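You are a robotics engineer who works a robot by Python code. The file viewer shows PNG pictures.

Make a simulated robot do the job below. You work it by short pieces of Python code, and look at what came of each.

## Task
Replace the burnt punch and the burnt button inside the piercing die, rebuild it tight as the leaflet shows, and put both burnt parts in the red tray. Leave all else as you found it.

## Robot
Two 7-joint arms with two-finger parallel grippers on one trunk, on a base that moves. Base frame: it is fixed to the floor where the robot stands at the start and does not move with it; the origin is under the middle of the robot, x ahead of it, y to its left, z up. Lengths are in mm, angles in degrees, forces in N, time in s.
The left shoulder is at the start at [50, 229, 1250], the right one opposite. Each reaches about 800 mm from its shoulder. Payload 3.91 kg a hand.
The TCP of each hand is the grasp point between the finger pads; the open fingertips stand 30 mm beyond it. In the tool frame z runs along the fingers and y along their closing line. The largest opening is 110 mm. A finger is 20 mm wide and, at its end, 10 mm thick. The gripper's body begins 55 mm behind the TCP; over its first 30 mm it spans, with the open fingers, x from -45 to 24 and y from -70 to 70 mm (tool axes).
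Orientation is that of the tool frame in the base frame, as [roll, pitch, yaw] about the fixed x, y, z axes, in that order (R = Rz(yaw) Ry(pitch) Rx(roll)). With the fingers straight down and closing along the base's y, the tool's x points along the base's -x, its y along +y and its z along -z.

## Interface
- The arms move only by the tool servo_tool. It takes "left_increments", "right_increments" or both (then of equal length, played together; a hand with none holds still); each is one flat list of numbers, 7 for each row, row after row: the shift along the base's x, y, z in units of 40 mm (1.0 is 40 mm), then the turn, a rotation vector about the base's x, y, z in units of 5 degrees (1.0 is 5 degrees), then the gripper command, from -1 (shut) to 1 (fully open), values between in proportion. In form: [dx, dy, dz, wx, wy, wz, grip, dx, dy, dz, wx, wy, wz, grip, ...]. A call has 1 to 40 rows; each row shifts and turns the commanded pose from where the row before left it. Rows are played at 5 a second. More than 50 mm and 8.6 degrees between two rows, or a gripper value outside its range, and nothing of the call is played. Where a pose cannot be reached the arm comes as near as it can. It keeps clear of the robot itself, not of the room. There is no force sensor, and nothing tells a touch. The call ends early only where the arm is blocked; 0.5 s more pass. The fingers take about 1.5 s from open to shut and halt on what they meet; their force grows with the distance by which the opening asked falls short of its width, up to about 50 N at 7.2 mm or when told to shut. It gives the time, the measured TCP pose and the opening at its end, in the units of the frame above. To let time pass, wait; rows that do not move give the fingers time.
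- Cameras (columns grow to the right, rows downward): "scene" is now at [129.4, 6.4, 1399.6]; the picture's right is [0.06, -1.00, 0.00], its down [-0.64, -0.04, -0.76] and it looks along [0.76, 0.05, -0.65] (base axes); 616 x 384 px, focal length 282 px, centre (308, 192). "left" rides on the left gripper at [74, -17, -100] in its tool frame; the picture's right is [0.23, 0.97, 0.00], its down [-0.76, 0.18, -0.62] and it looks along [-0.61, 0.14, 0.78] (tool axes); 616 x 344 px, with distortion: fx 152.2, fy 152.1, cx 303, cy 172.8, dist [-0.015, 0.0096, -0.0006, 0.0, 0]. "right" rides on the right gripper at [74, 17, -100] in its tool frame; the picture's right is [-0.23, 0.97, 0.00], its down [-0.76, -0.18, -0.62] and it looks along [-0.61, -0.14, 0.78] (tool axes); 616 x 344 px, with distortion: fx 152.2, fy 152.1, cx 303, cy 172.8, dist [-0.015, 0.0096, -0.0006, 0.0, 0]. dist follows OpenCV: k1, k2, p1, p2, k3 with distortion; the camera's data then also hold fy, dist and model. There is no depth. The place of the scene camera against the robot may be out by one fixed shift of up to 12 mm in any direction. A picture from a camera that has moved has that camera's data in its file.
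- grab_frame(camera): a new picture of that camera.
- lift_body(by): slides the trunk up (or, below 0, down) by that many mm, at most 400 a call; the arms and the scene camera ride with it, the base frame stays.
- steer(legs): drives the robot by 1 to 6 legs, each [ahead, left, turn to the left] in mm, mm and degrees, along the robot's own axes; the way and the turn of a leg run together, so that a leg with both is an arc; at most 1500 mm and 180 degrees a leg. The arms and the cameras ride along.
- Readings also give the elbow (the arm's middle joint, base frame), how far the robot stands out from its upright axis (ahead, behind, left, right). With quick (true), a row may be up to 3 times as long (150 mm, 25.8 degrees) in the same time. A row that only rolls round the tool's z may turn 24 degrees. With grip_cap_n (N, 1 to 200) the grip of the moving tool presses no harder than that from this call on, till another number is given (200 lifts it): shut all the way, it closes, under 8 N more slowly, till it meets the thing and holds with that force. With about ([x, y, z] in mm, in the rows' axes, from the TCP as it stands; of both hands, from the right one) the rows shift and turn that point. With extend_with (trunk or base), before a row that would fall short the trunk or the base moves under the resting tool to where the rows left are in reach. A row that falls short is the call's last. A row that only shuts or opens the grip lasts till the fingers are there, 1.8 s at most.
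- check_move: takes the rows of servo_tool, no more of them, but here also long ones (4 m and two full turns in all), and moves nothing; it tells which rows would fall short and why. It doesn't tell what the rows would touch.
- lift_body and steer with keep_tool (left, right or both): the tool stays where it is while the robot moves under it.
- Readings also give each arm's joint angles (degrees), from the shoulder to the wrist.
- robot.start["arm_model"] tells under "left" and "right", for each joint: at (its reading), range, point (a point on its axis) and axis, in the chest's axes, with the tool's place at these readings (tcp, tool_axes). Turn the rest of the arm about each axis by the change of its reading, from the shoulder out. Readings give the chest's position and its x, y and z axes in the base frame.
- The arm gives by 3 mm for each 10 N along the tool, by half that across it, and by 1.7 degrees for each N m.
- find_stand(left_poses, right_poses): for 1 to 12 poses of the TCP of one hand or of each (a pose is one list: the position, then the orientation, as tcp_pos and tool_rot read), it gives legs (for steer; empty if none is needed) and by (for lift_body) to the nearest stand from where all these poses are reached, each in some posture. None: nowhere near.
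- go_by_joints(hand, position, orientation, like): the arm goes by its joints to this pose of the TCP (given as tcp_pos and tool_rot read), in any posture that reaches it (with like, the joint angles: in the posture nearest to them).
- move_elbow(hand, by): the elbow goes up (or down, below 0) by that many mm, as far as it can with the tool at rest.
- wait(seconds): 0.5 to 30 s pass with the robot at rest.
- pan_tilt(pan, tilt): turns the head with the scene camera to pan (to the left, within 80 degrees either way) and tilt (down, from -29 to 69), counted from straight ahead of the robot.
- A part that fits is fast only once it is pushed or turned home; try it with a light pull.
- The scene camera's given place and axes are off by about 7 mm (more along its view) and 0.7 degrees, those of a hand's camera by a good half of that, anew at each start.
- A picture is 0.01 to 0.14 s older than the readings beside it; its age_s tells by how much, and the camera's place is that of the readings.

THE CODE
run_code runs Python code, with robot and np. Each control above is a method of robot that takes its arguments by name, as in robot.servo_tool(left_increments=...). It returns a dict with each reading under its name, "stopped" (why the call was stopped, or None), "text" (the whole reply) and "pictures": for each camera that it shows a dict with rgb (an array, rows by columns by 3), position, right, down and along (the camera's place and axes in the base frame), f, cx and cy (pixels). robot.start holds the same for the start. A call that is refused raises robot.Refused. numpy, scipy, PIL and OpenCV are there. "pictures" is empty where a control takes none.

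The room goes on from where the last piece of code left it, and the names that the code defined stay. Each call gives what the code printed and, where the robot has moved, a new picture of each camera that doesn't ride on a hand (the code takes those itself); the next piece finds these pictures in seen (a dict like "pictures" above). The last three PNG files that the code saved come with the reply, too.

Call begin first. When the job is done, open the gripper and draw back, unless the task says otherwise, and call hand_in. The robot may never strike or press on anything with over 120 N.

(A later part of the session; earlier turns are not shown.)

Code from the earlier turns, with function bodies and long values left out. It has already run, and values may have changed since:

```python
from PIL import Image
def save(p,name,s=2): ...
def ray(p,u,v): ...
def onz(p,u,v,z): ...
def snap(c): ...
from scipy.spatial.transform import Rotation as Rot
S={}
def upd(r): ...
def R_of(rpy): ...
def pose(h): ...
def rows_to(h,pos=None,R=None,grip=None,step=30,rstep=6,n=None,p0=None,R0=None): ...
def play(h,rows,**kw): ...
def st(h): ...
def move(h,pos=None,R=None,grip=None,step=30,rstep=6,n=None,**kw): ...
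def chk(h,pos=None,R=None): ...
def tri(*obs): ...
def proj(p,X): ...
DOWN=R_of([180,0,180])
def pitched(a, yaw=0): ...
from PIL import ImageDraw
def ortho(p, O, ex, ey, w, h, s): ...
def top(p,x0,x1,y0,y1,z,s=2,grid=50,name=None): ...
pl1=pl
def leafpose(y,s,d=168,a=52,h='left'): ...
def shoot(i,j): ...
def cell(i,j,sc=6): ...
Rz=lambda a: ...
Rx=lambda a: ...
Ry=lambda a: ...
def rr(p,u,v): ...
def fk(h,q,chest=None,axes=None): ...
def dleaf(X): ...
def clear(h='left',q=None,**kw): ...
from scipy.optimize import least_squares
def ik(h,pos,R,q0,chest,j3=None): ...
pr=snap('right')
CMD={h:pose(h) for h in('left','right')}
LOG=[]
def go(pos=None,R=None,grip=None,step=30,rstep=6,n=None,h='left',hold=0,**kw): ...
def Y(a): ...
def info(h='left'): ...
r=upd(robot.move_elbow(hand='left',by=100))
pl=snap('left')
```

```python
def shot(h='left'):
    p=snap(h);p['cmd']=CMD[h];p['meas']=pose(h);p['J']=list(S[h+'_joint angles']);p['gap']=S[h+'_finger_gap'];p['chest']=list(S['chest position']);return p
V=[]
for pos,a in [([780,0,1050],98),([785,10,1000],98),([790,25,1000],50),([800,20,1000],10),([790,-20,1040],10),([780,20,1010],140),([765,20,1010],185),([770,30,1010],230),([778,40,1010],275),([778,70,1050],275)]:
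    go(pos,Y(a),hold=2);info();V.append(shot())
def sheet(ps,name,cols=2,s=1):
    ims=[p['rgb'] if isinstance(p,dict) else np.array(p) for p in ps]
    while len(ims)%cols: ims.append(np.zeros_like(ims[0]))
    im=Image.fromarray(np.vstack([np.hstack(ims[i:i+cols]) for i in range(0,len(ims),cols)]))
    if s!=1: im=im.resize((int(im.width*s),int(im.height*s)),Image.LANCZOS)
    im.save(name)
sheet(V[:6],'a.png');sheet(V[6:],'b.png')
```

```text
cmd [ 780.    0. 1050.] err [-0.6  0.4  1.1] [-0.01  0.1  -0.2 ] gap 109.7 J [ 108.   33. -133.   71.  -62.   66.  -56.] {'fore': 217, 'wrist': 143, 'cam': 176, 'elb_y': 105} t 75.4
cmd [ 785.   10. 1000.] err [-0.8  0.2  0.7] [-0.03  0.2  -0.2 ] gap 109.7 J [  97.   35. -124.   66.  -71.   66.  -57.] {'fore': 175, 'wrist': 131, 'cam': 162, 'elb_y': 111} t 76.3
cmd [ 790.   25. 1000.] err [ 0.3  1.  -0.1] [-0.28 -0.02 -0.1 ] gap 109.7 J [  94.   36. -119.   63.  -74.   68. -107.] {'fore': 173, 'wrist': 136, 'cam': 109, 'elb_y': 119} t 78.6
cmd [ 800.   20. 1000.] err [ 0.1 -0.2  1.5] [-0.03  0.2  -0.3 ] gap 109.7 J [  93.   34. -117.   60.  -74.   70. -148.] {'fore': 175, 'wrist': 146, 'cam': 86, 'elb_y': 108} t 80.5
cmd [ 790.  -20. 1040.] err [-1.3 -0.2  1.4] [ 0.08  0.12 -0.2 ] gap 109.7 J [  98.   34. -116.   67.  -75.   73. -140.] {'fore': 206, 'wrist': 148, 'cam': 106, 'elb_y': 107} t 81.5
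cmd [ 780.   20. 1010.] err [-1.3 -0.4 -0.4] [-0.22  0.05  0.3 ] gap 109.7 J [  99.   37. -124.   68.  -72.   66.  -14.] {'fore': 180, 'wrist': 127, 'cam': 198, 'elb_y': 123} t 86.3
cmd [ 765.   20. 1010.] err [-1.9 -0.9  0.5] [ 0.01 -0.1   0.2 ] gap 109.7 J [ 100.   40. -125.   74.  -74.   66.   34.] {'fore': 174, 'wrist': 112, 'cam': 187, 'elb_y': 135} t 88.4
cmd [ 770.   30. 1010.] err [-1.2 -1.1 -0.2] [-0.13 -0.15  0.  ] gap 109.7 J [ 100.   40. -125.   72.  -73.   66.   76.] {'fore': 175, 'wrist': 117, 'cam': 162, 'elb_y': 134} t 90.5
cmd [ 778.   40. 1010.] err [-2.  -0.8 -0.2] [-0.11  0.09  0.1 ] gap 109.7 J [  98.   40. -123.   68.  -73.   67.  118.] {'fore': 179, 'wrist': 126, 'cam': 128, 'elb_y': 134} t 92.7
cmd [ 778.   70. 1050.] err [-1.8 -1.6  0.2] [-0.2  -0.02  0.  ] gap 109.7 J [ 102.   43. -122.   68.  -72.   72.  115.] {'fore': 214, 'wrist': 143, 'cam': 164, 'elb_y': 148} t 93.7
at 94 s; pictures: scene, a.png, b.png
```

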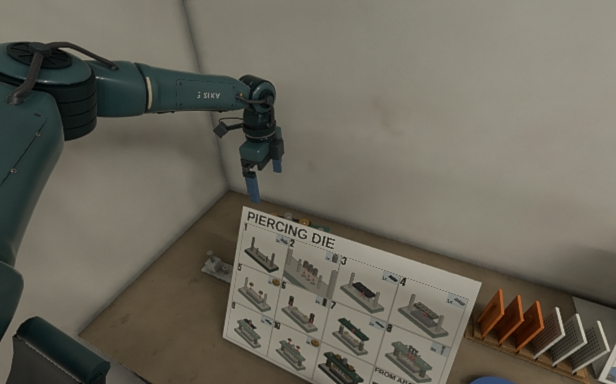

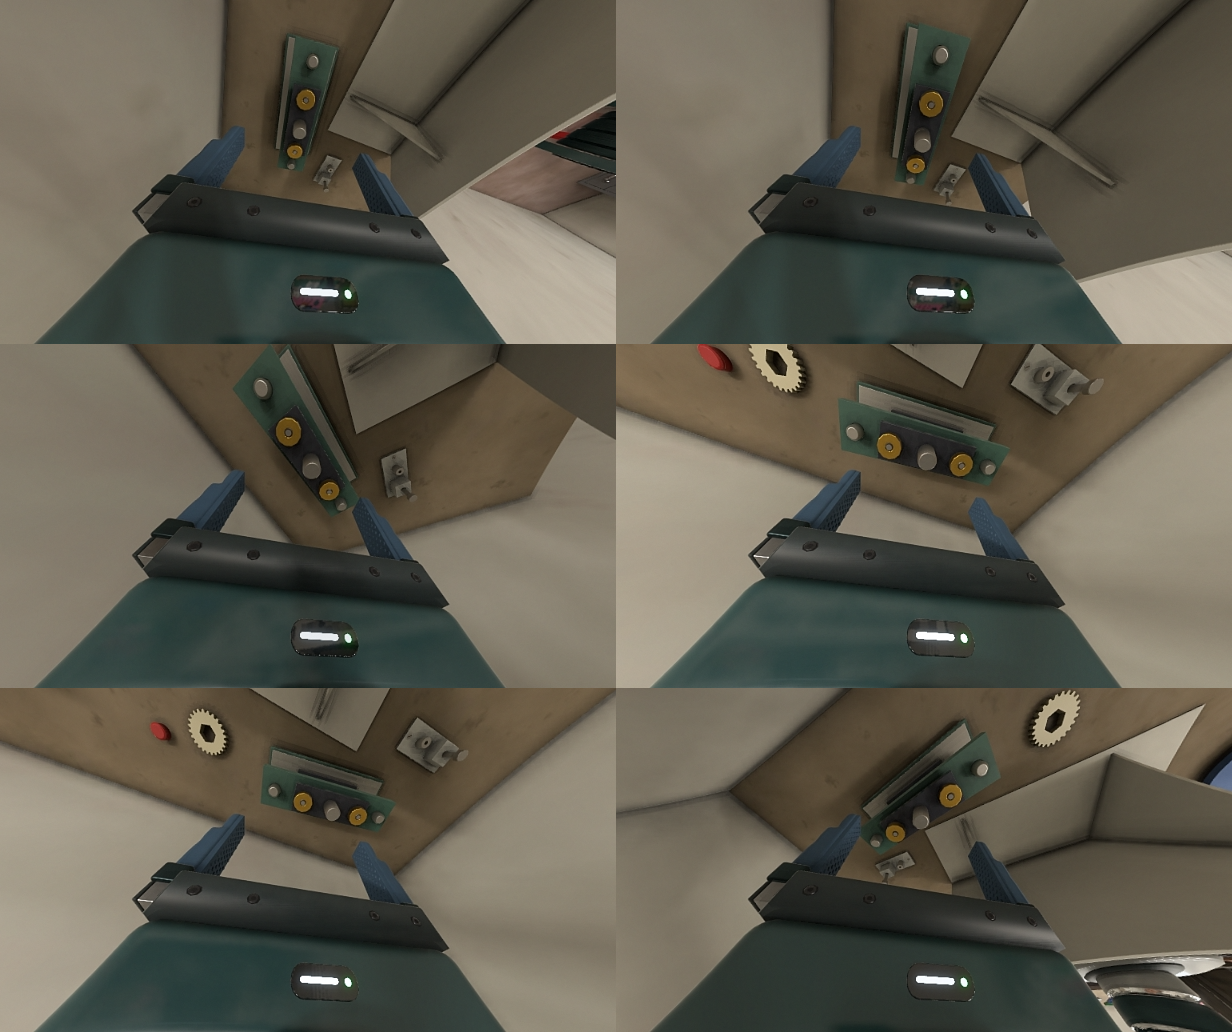

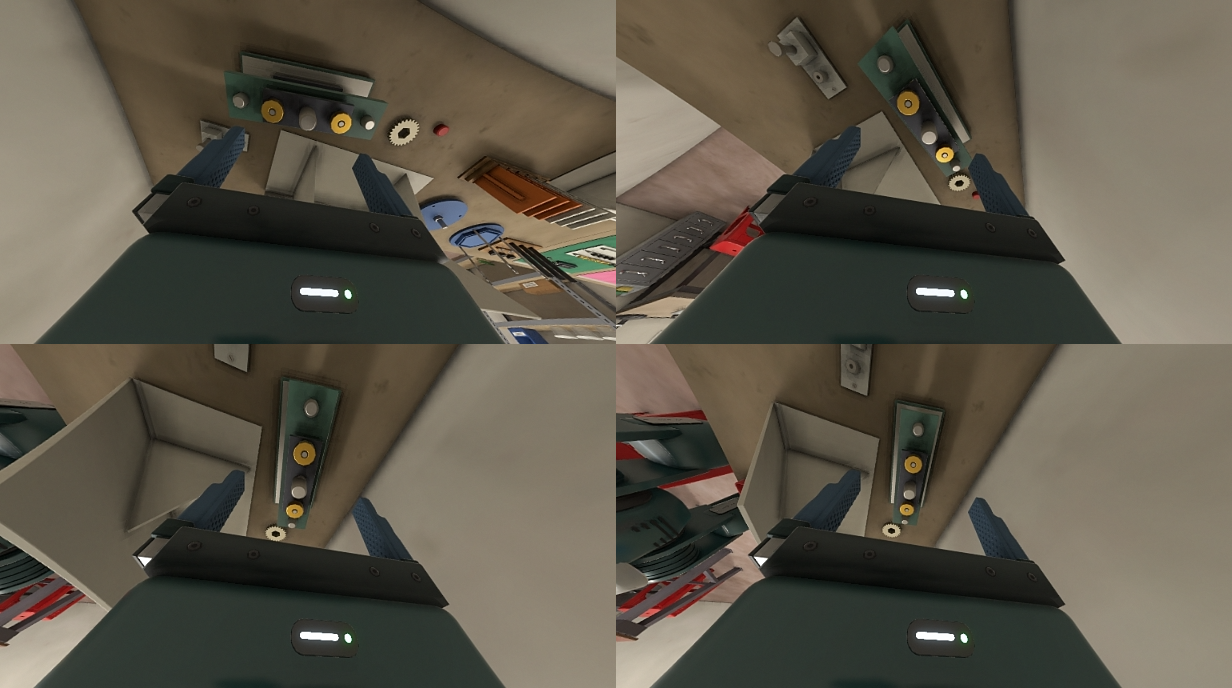

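```python
F0=dict(postR=[791.7,-69.1,898.5],nutR=[784.1,-25.2,920],shank=[778.4,16.9,926.7],nutL=[771.7,59.5,920],postL=[765.2,103.7,898.5])
def patch(p,c,w=40,s=4):
    return ortho(p,[c[0]+w/2,c[1]+w/2,c[2]],[0,-1,0],[-1,0,0],w,w,s)
rows=[]
for nm,c in F0.items():
    r=[]
    for p in V:
        im=patch(p,c,36,4).copy();im[72,66:79]=(0,255,255);im[66:79,72]=(0,255,255);r.append(im)
    rows.append(np.hstack(r))
Image.fromarray(np.vstack(rows)).save('a.png')
```

```text
at 94 s; pictures: a.png
```

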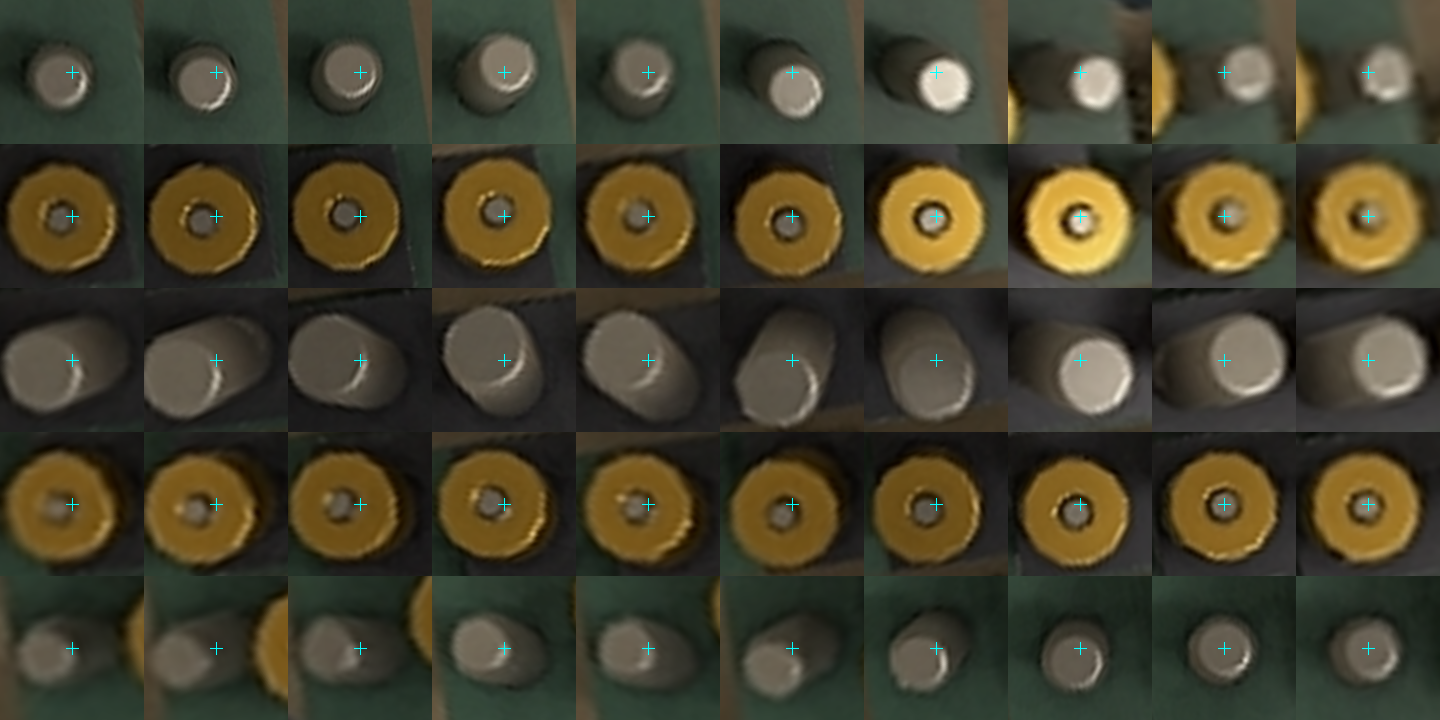

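```python
from scipy.ndimage import map_coordinates,gaussian_filter
from scipy.optimize import minimize
def fitcirc(p,c,r,seed=(0,0),ch=None,sign=1,w=None,s=6,rr=0.12,sr=2.0,arc=None):
    # fit circle of about radius r on plane z=c[2]; seed offset in (x,y) mm. sign=1: bright inside
    w=w or 2*r+20
    im=patch(p,c,w,s).astype(float)
    g=im.mean(2) if ch is None else im@np.array(ch)
    g=gaussian_filter(g,1.5)
    th=np.linspace(0,2*np.pi,72,endpoint=False) if arc is None else np.radians(np.linspace(arc[0],arc[1],50))
    def sc(v):
        x,y,R=v
        def samp(R): return map_coordinates(g,[(w/2-x-R*np.cos(th))*s,(w/2-y-R*np.sin(th))*s],order=1)
        d=sign*(samp(R-0.5)-samp(R+0.5))
        return -np.mean(np.sign(d)*np.sqrt(np.abs(d)))+50*max(0,abs(R-r)-rr*r)
    best=min(((sc((seed[0]+a,seed[1]+b,r)),seed[0]+a,seed[1]+b) for a in np.arange(-sr,sr+.01,.5) for b in np.arange(-sr,sr+.01,.5)))
    o=minimize(sc,[best[1],best[2],r],method='Nelder-Mead',options=dict(xatol=.01,fatol=.001,initial_simplex=np.array([best[1],best[2],r])+np.vstack([np.zeros(3),0.3*np.eye(3)])))
    X=np.array([c[0]+o.x[0],c[1]+o.x[1],c[2]])
    return X,o.x[2],-o.fun
seeds=dict(postR=[(61,81),(205,82),(351,69),(507,64),(641,69),(795,90),(944,85),(1095,81),(1248,72),(1385,72)],
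 nutR=[(61,217),(203,220),(345,216),(497,212),(640,216),(787,223),(931,218),(1079,221),(1229,217),(1367,216)],
 shank=[(42,372),(181,377),(329,358),(485,347),(623,354),(775,385),(933,380),(1095,374),(1247,355),(1388,357)],
 nutL=[(58,506),(196,510),(343,504),(491,503),(635,507),(784,514),(926,509),(1075,512),(1223,505),(1366,506)],
 postL=[(46,657),(183,660),(333,646),(480,647),(626,647),(773,669),(918,660),(1076,662),(1223,649),(1368,649)])
rad=dict(postR=6.3,postL=6.3,shank=9,nutR=13,nutL=13)
OBS=[]
for k,(nm,c) in enumerate(F0.items()):
    out=[]
    for i,p in enumerate(V):
        u,v=seeds[nm][i];sd=(-(v-k*144-72)/4,-(u-i*144-72)/4)
        X,R,q=fitcirc(p,c,rad[nm],sd,ch=(1,0.3,-1) if 'nut' in nm else None,sr=1)
        OBS.append((i,nm,proj(p,X)[0]));out.append((round(R,1),round(q,1)))
    print(nm,out)
# nominal camera in tool frame
p=V[0];pm,Rm=p['meas']
print(Rm.inv().apply(p['position']-pm))
Rc0=np.mean([p['meas'][1].inv().as_matrix()@np.array([p['right'],p['down'],p['along']]).T for p in V],0)
Rc0=Rot.from_matrix(Rc0);tc0=np.mean([p['meas'][1].inv().apply(p['position']-p['meas'][0]) for p in V],0);print(tc0)
def recam(p,he,src='meas'):
    pm,Rm=p[src] if isinstance(src,str) else src
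    q=dict(p);Rc=(Rm*Rot.from_rotvec(he[3:6],degrees=True)*Rc0).as_matrix()
    q['position']=pm+Rm.apply(tc0+he[:3]);q['right'],q['down'],q['along']=Rc.T
    return q
names=list(F0)
def solve(src):
    def f(x):
        he=x[:6];Pt=dict(zip(names,x[6:].reshape(-1,3)));cs=[recam(p,he,src) for p in V]
        return np.r_[np.concatenate([proj(cs[i],Pt[nm])[0]-uv for i,nm,uv in OBS]),he[:3]/4*.4,he[3:]/.4*.4]
    s=least_squares(f,np.r_[np.zeros(6),np.array(list(F0.values())).ravel()],loss='soft_l1',f_scale=.5)
    print(src,'rms',np.sqrt(np.mean(s.fun[:-6]**2)).round(3),s.x[:6].round(2));print(s.x[6:].reshape(-1,3).round(1))
    print(s.fun[:-6].reshape(5,10,2).mean(0).round(2).T)
    return s
s1=solve('meas');s2=solve('cmd')
```

```text
postR [(np.float64(6.4), np.float64(5.9)), (np.float64(6.4), np.float64(7.0)), (np.float64(6.5), np.float64(6.4)), (np.float64(6.6), np.float64(6.4)), (np.float64(6.8), np.float64(5.5)), (np.float64(6.3), np.float64(7.7)), (np.float64(6.1), np.float64(8.7)), (np.float64(6.1), np.float64(7.4)), (np.float64(6.4), np.float64(5.7)), (np.float64(6.2), np.float64(5.8))]
nutR [(np.float64(13.2), np.float64(5.7)), (np.float64(13.4), np.float64(6.2)), (np.float64(13.3), np.float64(6.4)), (np.float64(13.3), np.float64(6.6)), (np.float64(13.3), np.float64(6.0)), (np.float64(13.1), np.float64(6.3)), (np.float64(12.9), np.float64(7.3)), (np.float64(13.0), np.float64(7.4)), (np.float64(13.2), np.float64(6.4)), (np.float64(13.0), np.float64(5.8))]
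shank [(np.float64(9.9), np.float64(5.2)), (np.float64(9.9), np.float64(5.6)), (np.float64(10.1), np.float64(4.8)), (np.float64(9.4), np.float64(3.0)), (np.float64(10.0), np.float64(5.2)), (np.float64(10.0), np.float64(5.1)), (np.float64(9.2), np.float64(4.4)), (np.float64(9.0), np.float64(7.7)), (np.float64(9.5), np.float64(6.7)), (np.float64(9.2), np.float64(6.4))]
nutL [(np.float64(13.3), np.float64(5.0)), (np.float64(13.5), np.float64(5.5)), (np.float64(13.3), np.float64(5.6)), (np.float64(13.4), np.float64(6.1)), (np.float64(13.2), np.float64(5.5)), (np.float64(13.2), np.float64(5.3)), (np.float64(13.2), np.float64(5.9)), (np.float64(13.1), np.float64(6.7)), (np.float64(13.3), np.float64(6.6)), (np.float64(13.1), np.float64(6.3))]
postL [(np.float64(6.6), np.float64(4.0)), (np.float64(6.8), np.float64(4.4)), (np.float64(7.1), np.float64(3.9)), (np.float64(6.9), np.float64(4.9)), (np.float64(6.8), np.float64(4.5)), (np.float64(6.8), np.float64(4.5)), (np.float64(6.8), np.float64(5.4)), (np.float64(6.4), np.float64(5.6)), (np.float64(6.5), np.float64(5.7)), (np.float64(6.5), np.float64(5.2))]
[ 74.48921949 -16.77306936 -99.92942671]
[  73.69742748  -17.10894396 -100.43559544]
meas rms 0.4 [ 0.24 -2.21 -0.06 -0.57 -0.6  -0.59]
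[[790.  -64.6 914.6]
 [783.4 -22.6 928.5]
 [776.7  18.3 944.5]
 [770.1  59.8 928.1]
 [763.  101.8 913.9]]
[[ 0.56 -0.12 -0.06  0.3   0.01 -0.34 -0.19 -0.15  0.14  0.28]
 [-0.32 -0.19 -0.46 -0.03  0.4   0.88 -0.26  0.2   0.03  0.06]]
cmd rms 0.408 [-0.66 -2.22  0.   -0.66 -0.27 -0.18]
[[790.6 -65.1 911.6]
 [784.1 -22.6 925.6]
 [777.6  18.8 942. ]
 [771.3  60.8 925. ]
 [764.5 103.5 910.3]]
[[ 0.41 -0.03 -0.58  0.24  0.41  0.12 -0.04  0.26 -0.51 -0.12]
 [ 0.01 -0.31  0.11  0.41 -0.06  0.17 -0.09 -0.09 -0.7   0.41]]
at 94 s; pictures: none, as the robot has not moved
```

```python
def T(yaw,tilt): # yaw about z; fingers tilted away from the camera side by tilt
    return Rz(yaw)*Ry(-tilt)*DOWN
V2=[]
go([740,130,1030],T(290,10),hold=2);info();V2.append(shot())
go([725,150,950],T(290,15),hold=2);info();V2.append(shot())
sheet(V2,'a.png',1,2)
```

```text
cmd [ 740.  130. 1030.] err [-1.5 -1.6  0.2] [-0.07  0.19 -0.03] gap 109.7 J [ 101.   57. -121.   73.  -68.   66.  118.] {'fore': 208, 'wrist': 132, 'cam': 173, 'elb_y': 201} t 95.0
cmd [725. 150. 950.] err [-2.1 -1.  -0.4] [-0.03  0.09  0.37] gap 109.7 J [  88.   59. -118.   68.  -63.   56.  108.] {'fore': 172, 'wrist': 137, 'cam': 188, 'elb_y': 206} t 96.1
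at 96 s; pictures: scene, a.png
```

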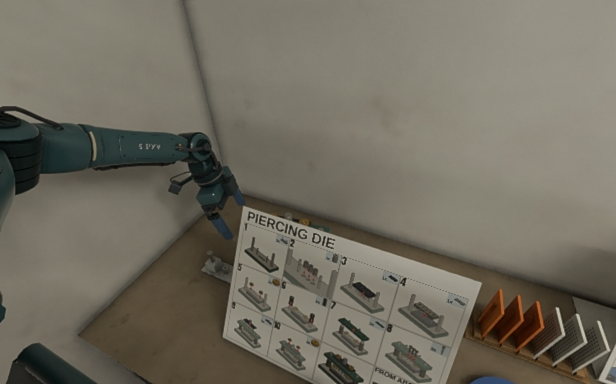

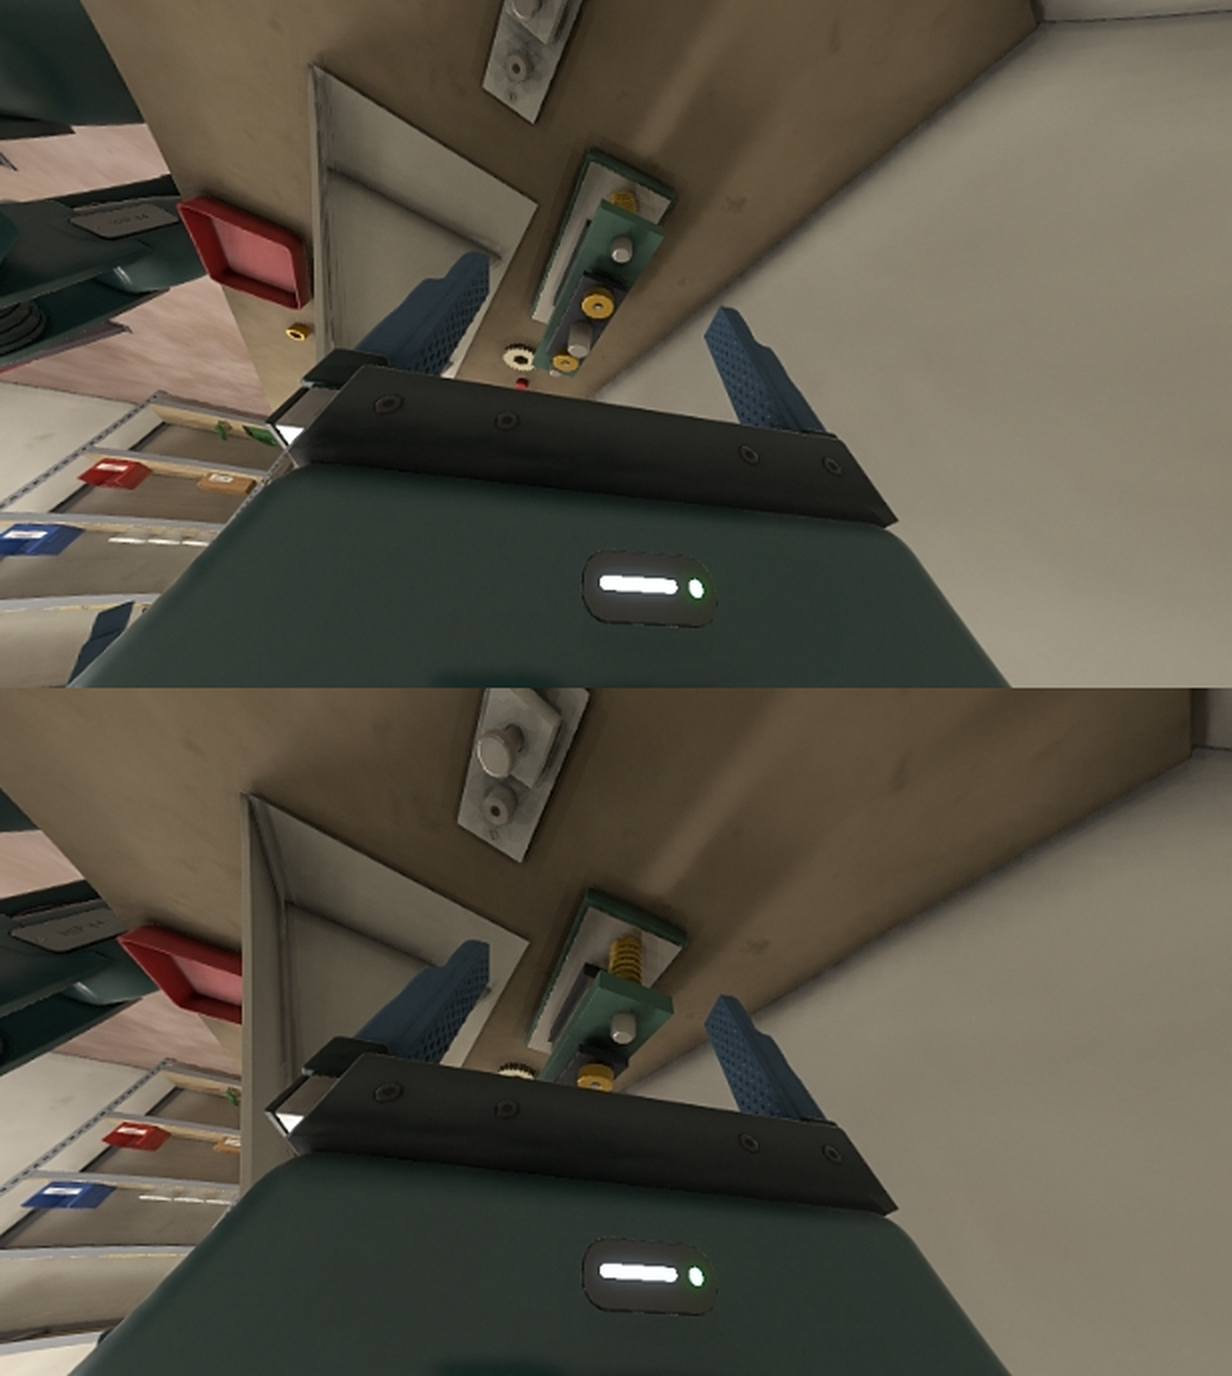

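```python
HE=(s1.x[:6]+s2.x[:6])/2
F1=dict(zip(names,((s1.x[6:]+s2.x[6:])/2).reshape(-1,3)))
def mix(p):
    a,Ra=p['meas'];b,Rb=p['cmd']
    return ((a+b+CO)/2, Rot.from_rotvec((Ra*Rb.inv()).as_rotvec()/2)*Rb)
CO=np.array([-1,-0.4,0.4])
def cam(p): return recam(p,HE,mix(p))
rows=[]
for p in V2+[V[1],V[3],V[6],V[8]]:
    r=[]
    for nm,c in F1.items():
        im=patch(cam(p),c,36,4).copy();im[72,66:79]=(0,255,255);im[66:79,72]=(0,255,255);r.append(im)
    rows.append(np.hstack(r))
Image.fromarray(np.vstack(rows)).save('a.png')
def crop(p,u0,v0,w,h,s,pts=(),lines=(),name=None,col=(0,255,255)):
    im=Image.fromarray(p['rgb']).crop((u0,v0,u0+w,v0+h)).resize((w*s,h*s),Image.BICUBIC)
    d=ImageDraw.Draw(im)
    f=lambda X:[tuple(x) for x in (proj(p,X)-[u0,v0]+0.5)*s]
    for X in pts:
        (u,v),=f(X);d.line([u-4,v,u+4,v],fill=col);d.line([u,v-4,u,v+4],fill=col)
    for L in lines: d.line(f(L),fill=col)
    if name: im.save(name)
    return im
def toolpts(p,L):
    pm,Rm=mix(p);return pm+Rm.apply(np.array(L,float))
p=V[3];g=p['gap']/2
L=[toolpts(p,[[10,sg*g,-30],[10,sg*g,30],[-10,sg*g,30],[-10,sg*g,-30]]) for sg in(1,-1)]+[toolpts(p,[[10,sg*g,30],[10,sg*(g+10),30],[10,sg*(g+10),0]]) for sg in(1,-1)]
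crop(cam(p),140,100,300,130,4,lines=L,name='b.png')
```

```text
at 96 s; pictures: a.png, b.png
```

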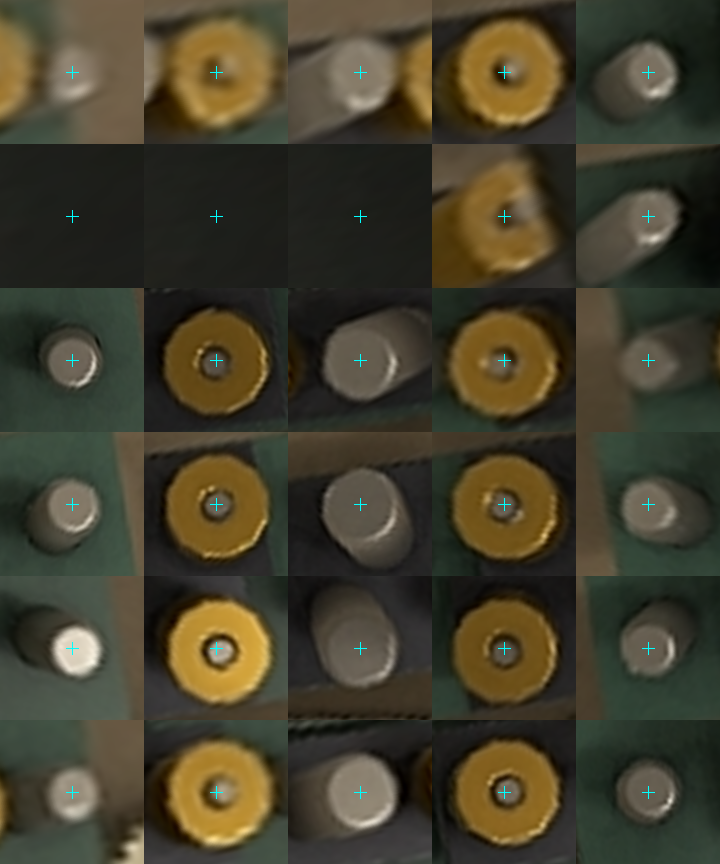

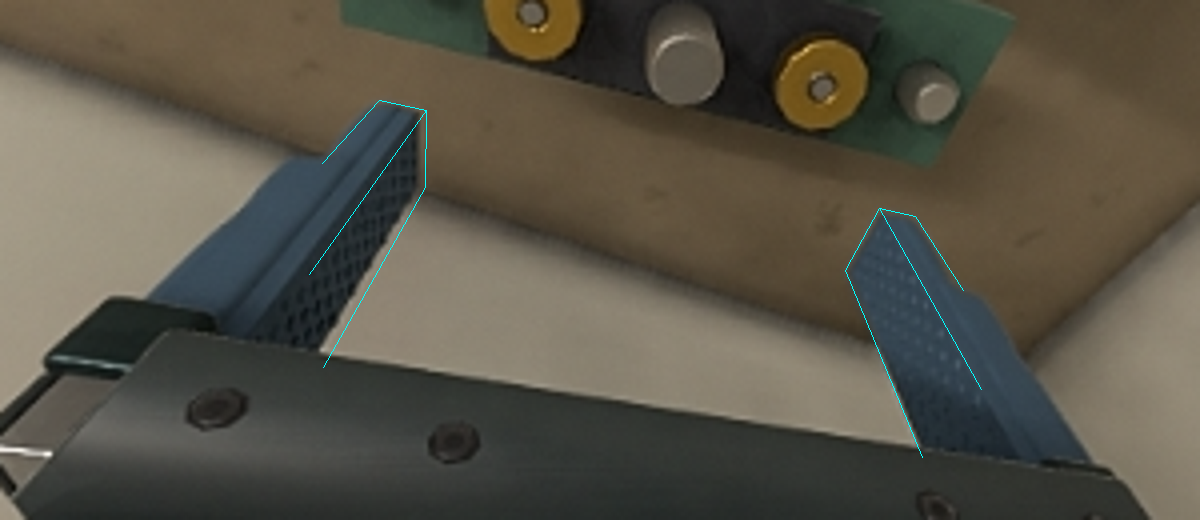

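```python
def gridcrop(p,u0,v0,w,h,s,name=None,step=10,**kw):
    im=crop(p,u0,v0,w,h,s,**kw);d=ImageDraw.Draw(im)
    for u in range(int(np.ceil(u0/step)*step),u0+w,step):
        d.line([(u-u0+.5)*s,0,(u-u0+.5)*s,6],fill=(255,255,0));d.text(((u-u0+.5)*s+2,6),str(u),fill=(255,255,0))
    for v in range(int(np.ceil(v0/step)*step),v0+h,step):
        d.line([0,(v-v0+.5)*s,6,(v-v0+.5)*s],fill=(255,255,0));d.text((8,(v-v0+.5)*s-4),str(v),fill=(255,255,0))
    if name: im.save(name)
    return im
DC=np.array([777.1,18.8,0]);DA=9.0
def D(a,b,z):
    t=np.radians(DA);return DC+a*np.array([-np.sin(t),np.cos(t),0])+b*np.array([np.cos(t),np.sin(t),0])+np.array([0,0,z])
def toD(X):
    t=np.radians(DA);d=np.array(X)-DC;return np.array([d@[-np.sin(t),np.cos(t),0],d@[np.cos(t),np.sin(t),0],d[2]]).round(1)
def rect(la,lb,z,f=D): return [f(la,lb,z),f(la,-lb,z),f(-la,-lb,z),f(-la,lb,z),f(la,lb,z)]
gridcrop(cam(V[3]),210,25,200,125,6,'a.png')
gridcrop(cam(V[6]),210,35,200,125,6,'b.png')
gridcrop(cam(V2[1]),240,80,120,125,8,'c.png')
```

```text
at 96 s; pictures: a.png, b.png, c.png
```

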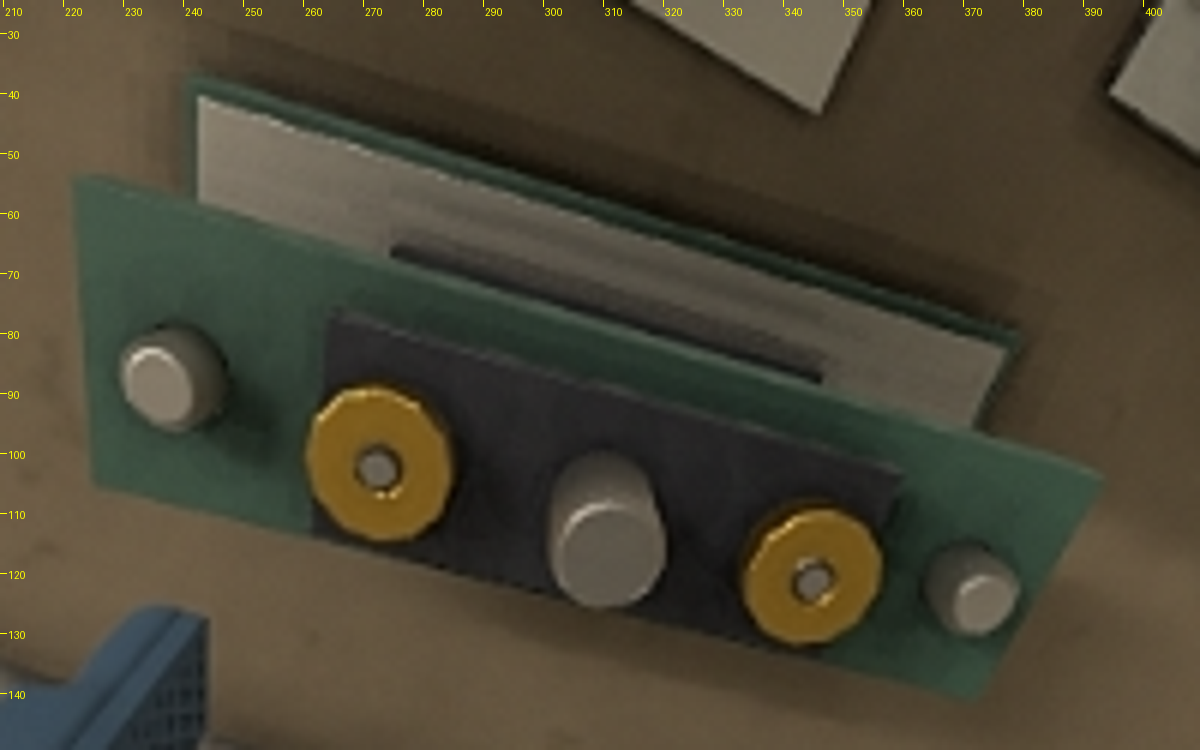

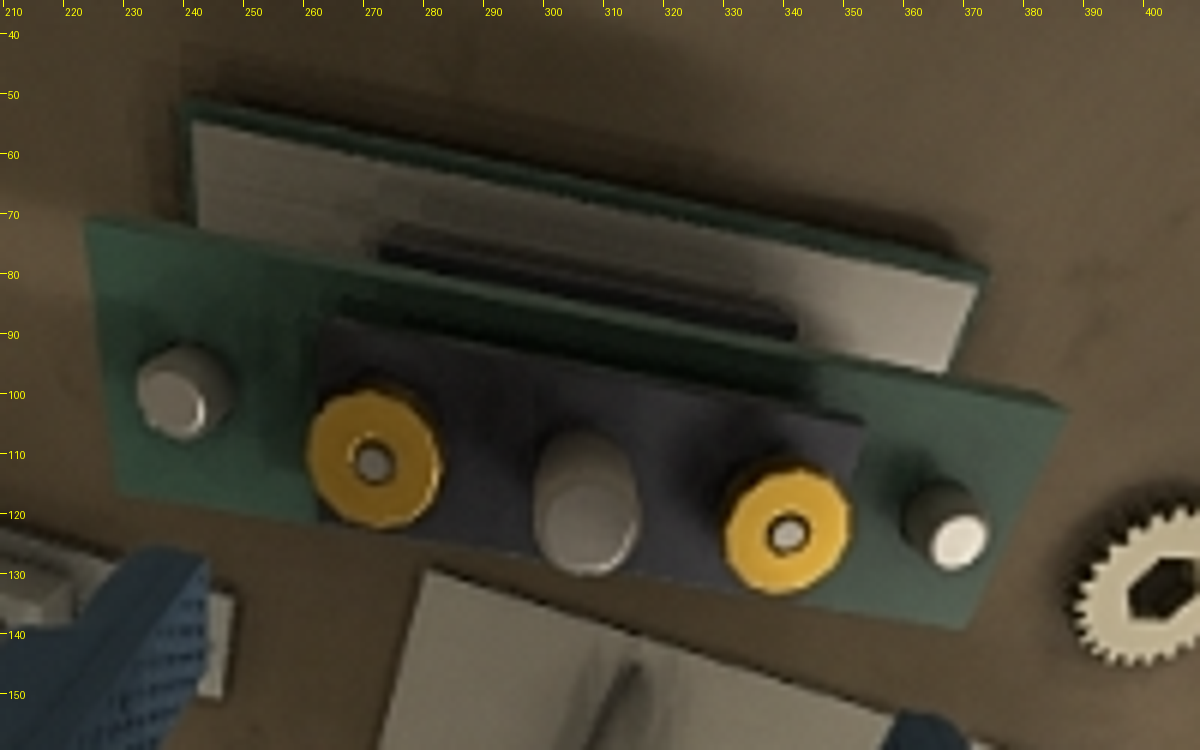

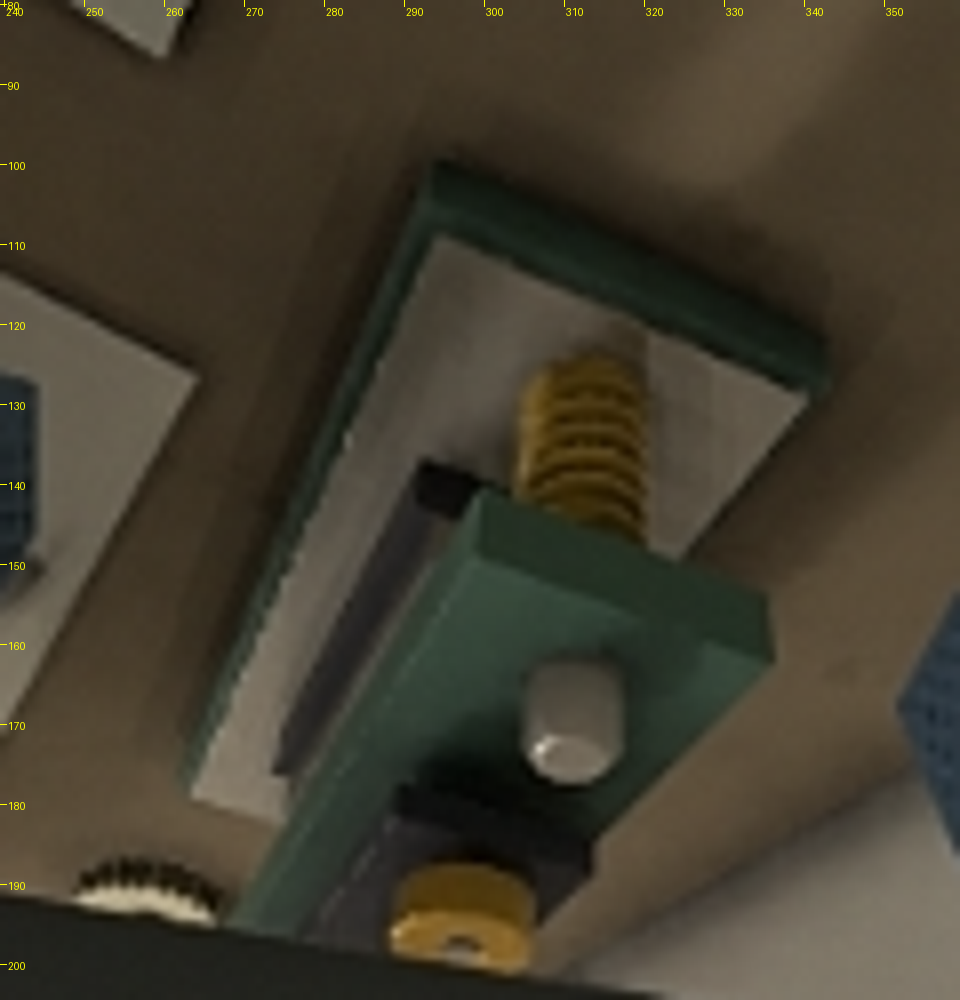

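```python
A=lambda u,v:(cam(V[3]),210+u/6-.5,25+v/6-.5)
B=lambda u,v:(cam(V[6]),210+u/6-.5,35+v/6-.5)
Cc=lambda u,v:(cam(V2[1]),240+u/8-.5,80+v/8-.5)
def tD(nm,*o):
    X,e=tri(*o);print(nm,toD(X),X,e)
tD('green L front',A(1106,480),B(117,492),Cc(481,557))
tD('green L back',A(975,703),B(83,216),Cc(777,661))
tD('green R front',A(72,177),B(965,630))
tD('green R back',A(92,484),B(1071,410))
tD('cap L front',A(905,473),Cc(398,808))
tD('cap L back',B(316,316),Cc(594,872))
tD('base grey L front',A(1008,349),Cc(437,235))
tD('base grey L back',B(191,121),Cc(808,397))
tD('foot corner',A(820,116),B(427,569),Cc(199,378))
tD('holder corner',A(1109,93),Cc(163,60),B(236,595))
def hz(o,a,b): # height where ray passes die coords a,b
    oo,d=ray(*o);X=D(a,b,0);t=((X-oo)[:2]@d[:2])/(d[:2]@d[:2]);return toD(oo+t*d)
print('green bottom',hz(Cc(480,490),108,-26),hz(Cc(765,597),108,26))
print('base bottom',hz(Cc(432,160),108,-43),hz(Cc(826,342),108,43))
print('dieplate',hz(Cc(419,461),57,-24),hz(Cc(421,505),57,-24))
```

```text
green L front [104.8 -26.9 896.7] [734.1 118.1 896.7] [0.7, 0.2, 0.7]
green L back [105.   27.  896.1] [787.3 126.7 896.1] [0.7, 0.6, 0.1]
green R front [-103.8  -26.7  899.1] [767.  -87.9 899.1] [0.6, 0.6]
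green R back [-104.6   26.5  897.1] [819.6 -80.4 897.1] [0.7, 0.7]
cap L front [ 56.2 -20.3 911.9] [748.3  71.1 911.9] [0.3, 0.3]
cap L back [ 55.7  20.  912.8] [788.1  76.9 912.8] [0.9, 0.9]
base grey L front [105.9 -41.3 821.5] [719.7 116.9 821.5] [0.4, 0.4]
base grey L back [105.5  40.7 820.2] [800.8 129.4 820.2] [0.2, 0.2]
foot corner [ 39.6 -74.3 804.6] [697.5  46.3 804.6] [0.6, 0.9, 0.7]
holder corner [106.  -95.4 805.9] [666.3 108.6 805.9] [1.1, 0.3, 1.0]
green bottom [107.2 -28.3 885.3] [106.7  24.3 884.3]
base bottom [107.6 -44.7 801.1] [109.4  44.5 804.2]
dieplate [ 56.7 -25.3 824. ] [ 57.1 -23.6 837.5]
at 96 s; pictures: none, as the robot has not moved
```

```python
H=[]
go([700,160,1000],Y(290),hold=1);
go([660,150,960],Y(240),hold=2);info();H.append(shot())
go([630,160,945],T(185,15),hold=2);info();H.append(shot())
sheet(H,'a.png',1,2)
```

```text
cmd [660. 150. 960.] err [-1.7 -0.1  1.2] [0.15 0.26 0.  ] gap 109.7 J [  96.   66. -124.   89.  -86.   62.   81.] {'fore': 136, 'wrist': 100, 'cam': 175, 'elb_y': 227} t 99.5
cmd [630. 160. 945.] err [-0.7 -1.2  0.2] [ 0.31 -0.17 -0.18] gap 109.7 J [  92.   62. -123.   81.  -78.   73.   19.] {'fore': 135, 'wrist': 111, 'cam': 155, 'elb_y': 216} t 102.1
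at 102 s; pictures: scene, a.png
```

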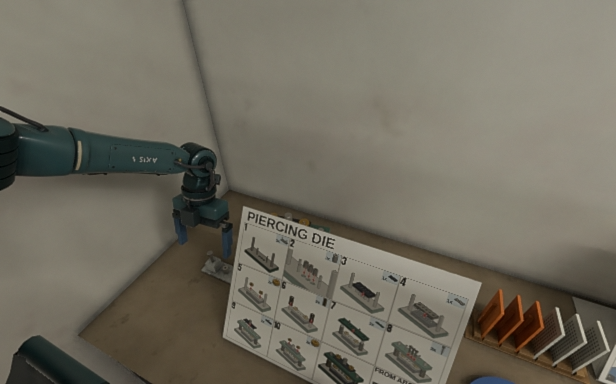

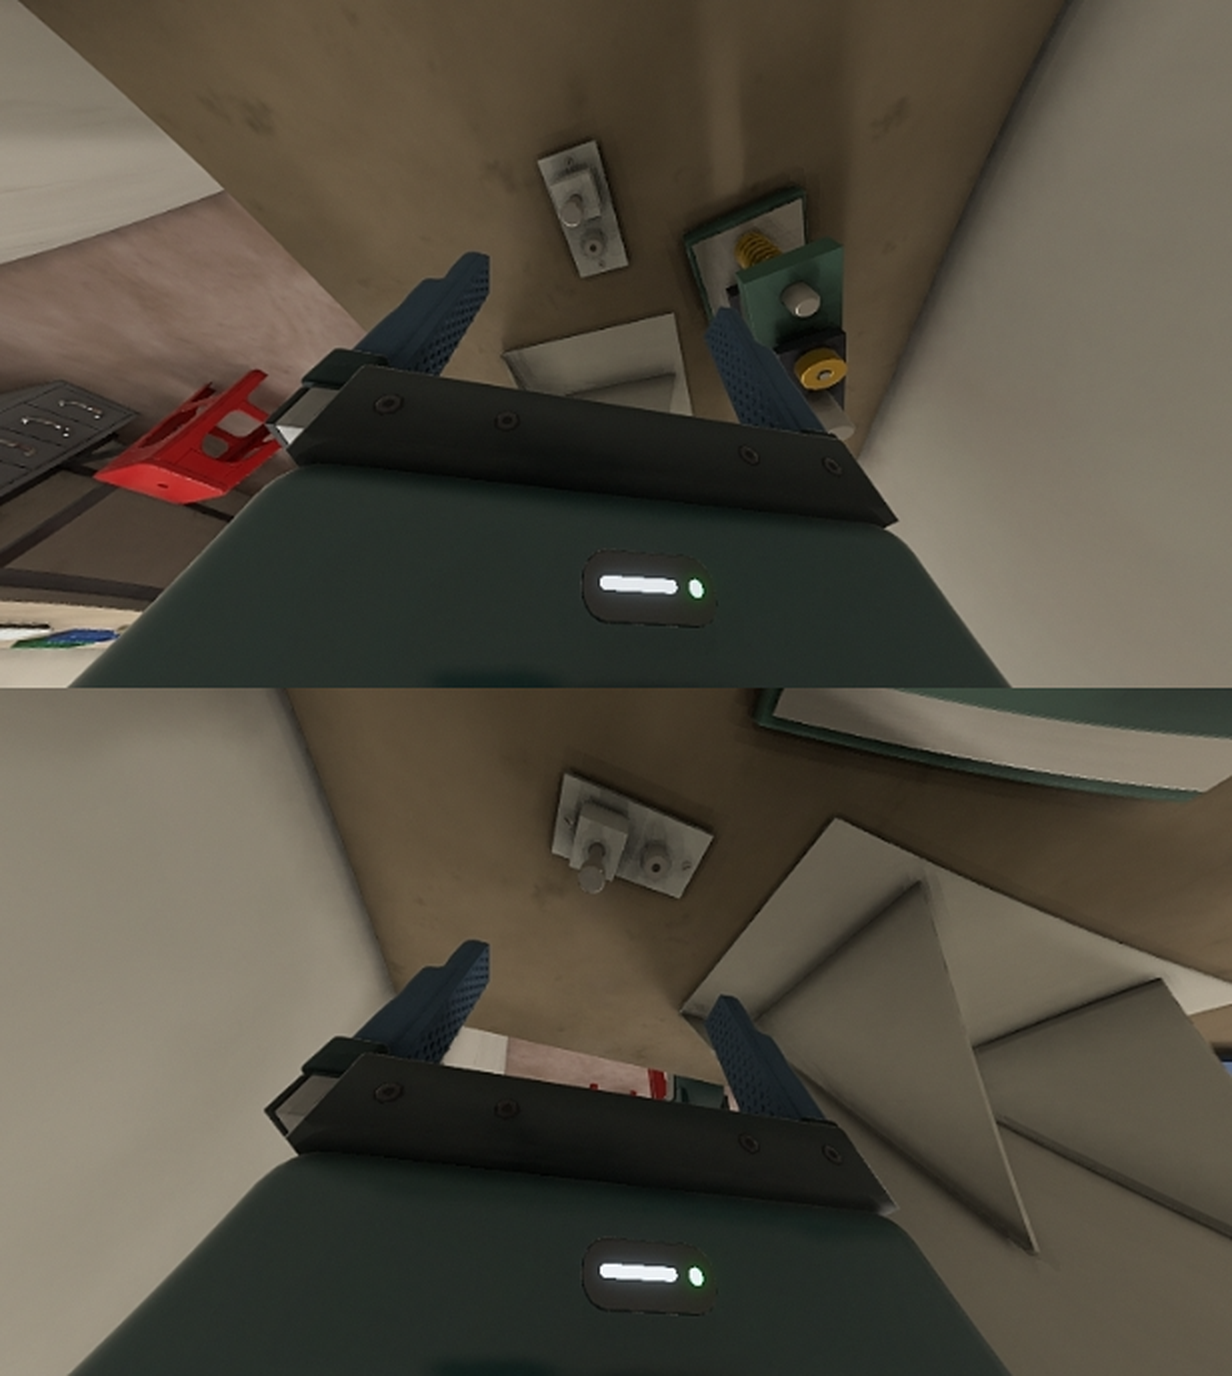

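```python
go([600,160,960],Y(270));info()
go([545,145,900],Y(270));info()
go([545,145,850],Y(270),hold=2);info();H.append(shot())
sheet(H[2:],'a.png',1,2)
gridcrop(cam(H[1]),265,35,100,80,8,'b.png')
```

```text
cmd [600. 160. 960.] err [-1.8 -0.2  0.5] [ 0.2 -0.1  0.3] gap 109.7 J [  95.   78. -121.  101.  -95.   64.  114.] {'fore': 154, 'wrist': 116, 'cam': 194, 'elb_y': 250} t 105.6
cmd [545. 145. 900.] err [-1.8 -1.7  0. ] [ 0.  -0.1  0.1] gap 109.7 J [  86.   81. -125.  108. -104.   54.  122.] {'fore': 146, 'wrist': 109, 'cam': 186, 'elb_y': 253} t 106.7
cmd [545. 145. 850.] err [-0.4 -0.1 -0.1] [ 0.   0.1 -0. ] gap 109.7 J [  76.   75. -122.  101. -106.   46.  123.] {'fore': 128, 'wrist': 99, 'cam': 177, 'elb_y': 244} t 107.6
at 108 s; pictures: scene, a.png, b.png
```

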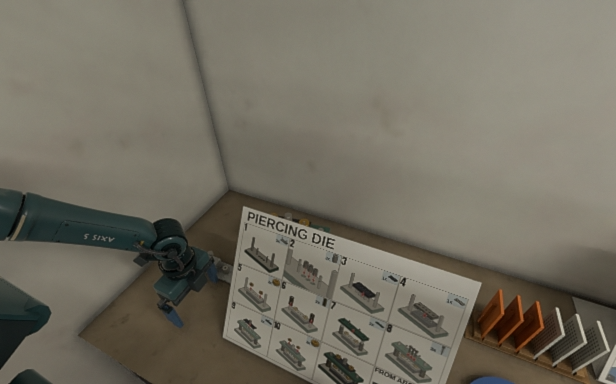

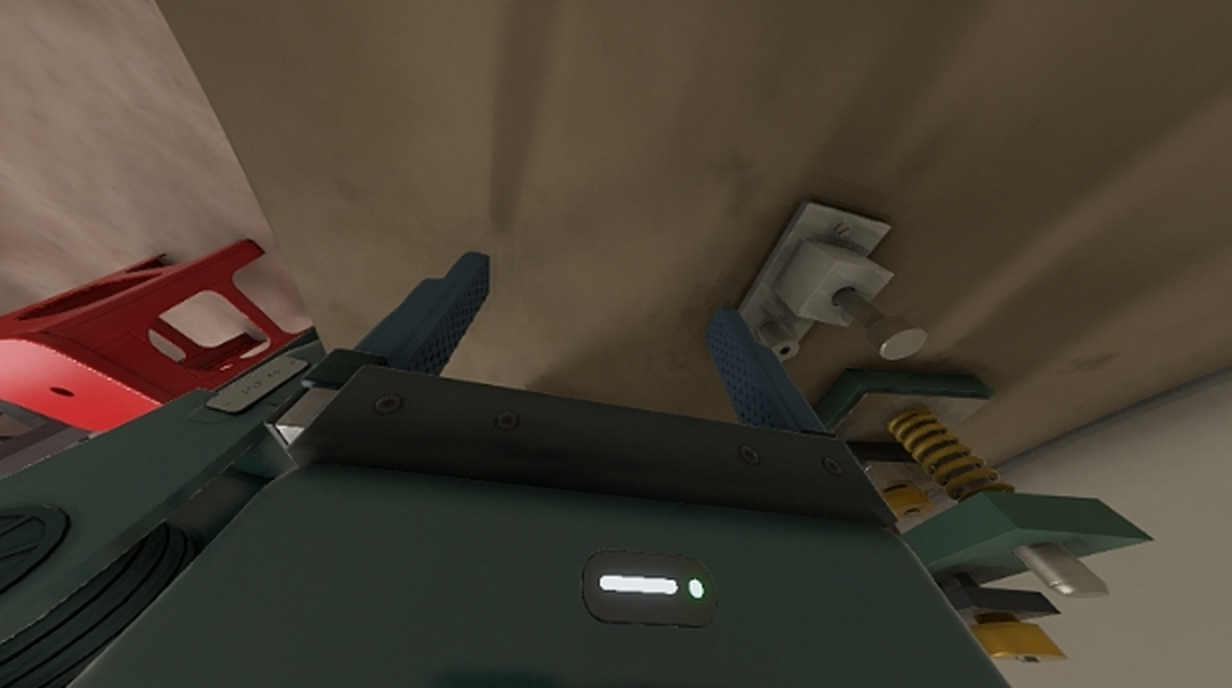

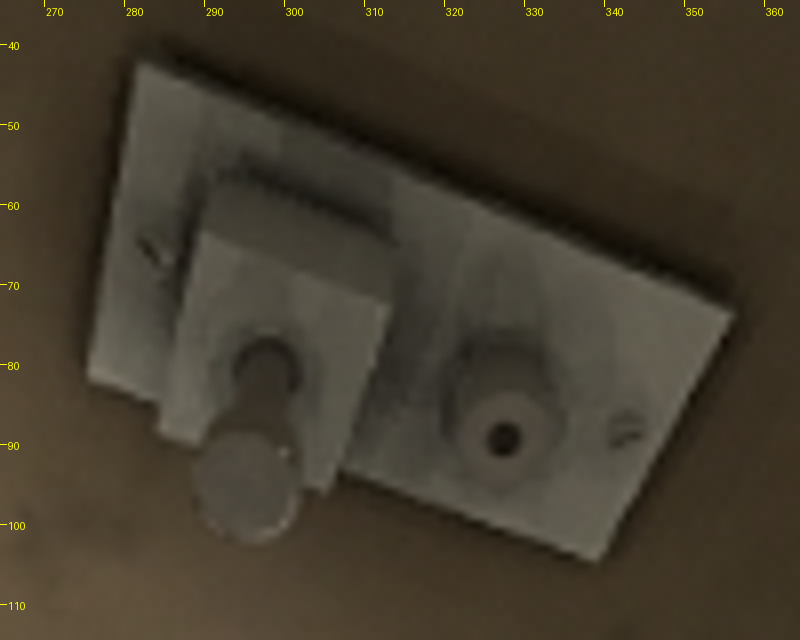

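```python
h1=lambda u,v:(cam(H[1]),265+u/8-.5,35+v/8-.5)
h2=lambda u,v:(cam(H[2]),u/2-.25,v/2-.25)
h0=lambda u,v:(cam(H[0]),u/2-.25,v/2-.25)
v21=lambda u,v:(cam(V2[1]),u/2-.25,(v-688)/2-.25)
print('punch head',tri(h1(247,487),h2(903,343),h0(571,213),v21(494,756)))
print('button top',tri(h1(504,439),h2(786,350),h0(592,247),v21(497,811)))
print('hole',tri(h1(266,372),h2(846,297)))
print('block corner',tri(h1(203,229),h2(895,273)))
print('plate corner',tri(h1(139,63),h2(890,226),h0(596,141)))
def elev(p,c,dirn,w,z0,z1,s=6):
    dirn=np.array(dirn,float);dirn/=np.linalg.norm(dirn)
    O=np.array([c[0],c[1],z1])-dirn*w/2
    im=Image.fromarray(ortho(p,O,dirn,[0,0,-1],w,z1-z0,s));d=ImageDraw.Draw(im)
    for z in range(int(np.ceil(z0/10)*10),int(z1)+1,10):
        d.line([0,(z1-z)*s,8,(z1-z)*s],fill=(255,255,0));d.text((10,(z1-z)*s-5),str(z),fill=(255,255,0))
    for k in range(-int(w/20)*10,int(w/2)+1,10):
        d.line([(w/2+k)*s,0,(w/2+k)*s,8],fill=(255,255,0));d.text(((w/2+k)*s+2,8),str(k),fill=(255,255,0))
    return im
def elev2(p,c,w,z0,z1,s=6):
    v=np.array(c[:2])-np.array(p['position'][:2]);return elev(p,c,[v[1],-v[0],0],w,z0,z1,s)
sheet([elev2(cam(H[2]),(645,180),60,795,945),elev2(cam(H[2]),D(85,0,0),60,795,945),elev2(cam(H[2]),D(42,0,0),60,795,945)],'a.png',3)
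```

```text
punch head (array([644.3, 177.5, 867.1]), [0.3, 0.3, 0.1, 0.6])
button top (array([644.6, 139.5, 826.1]), [0.3, 0.1, 0.9, 1.2])
hole (array([644.5, 177.7, 834.1]), [0.1, 0.1])
block corner (array([658.2, 191.3, 832.3]), [0.4, 0.4])
plate corner (array([666.2, 204.4, 806.3]), [0.8, 0.7, 1.4])
at 108 s; pictures: a.png
```

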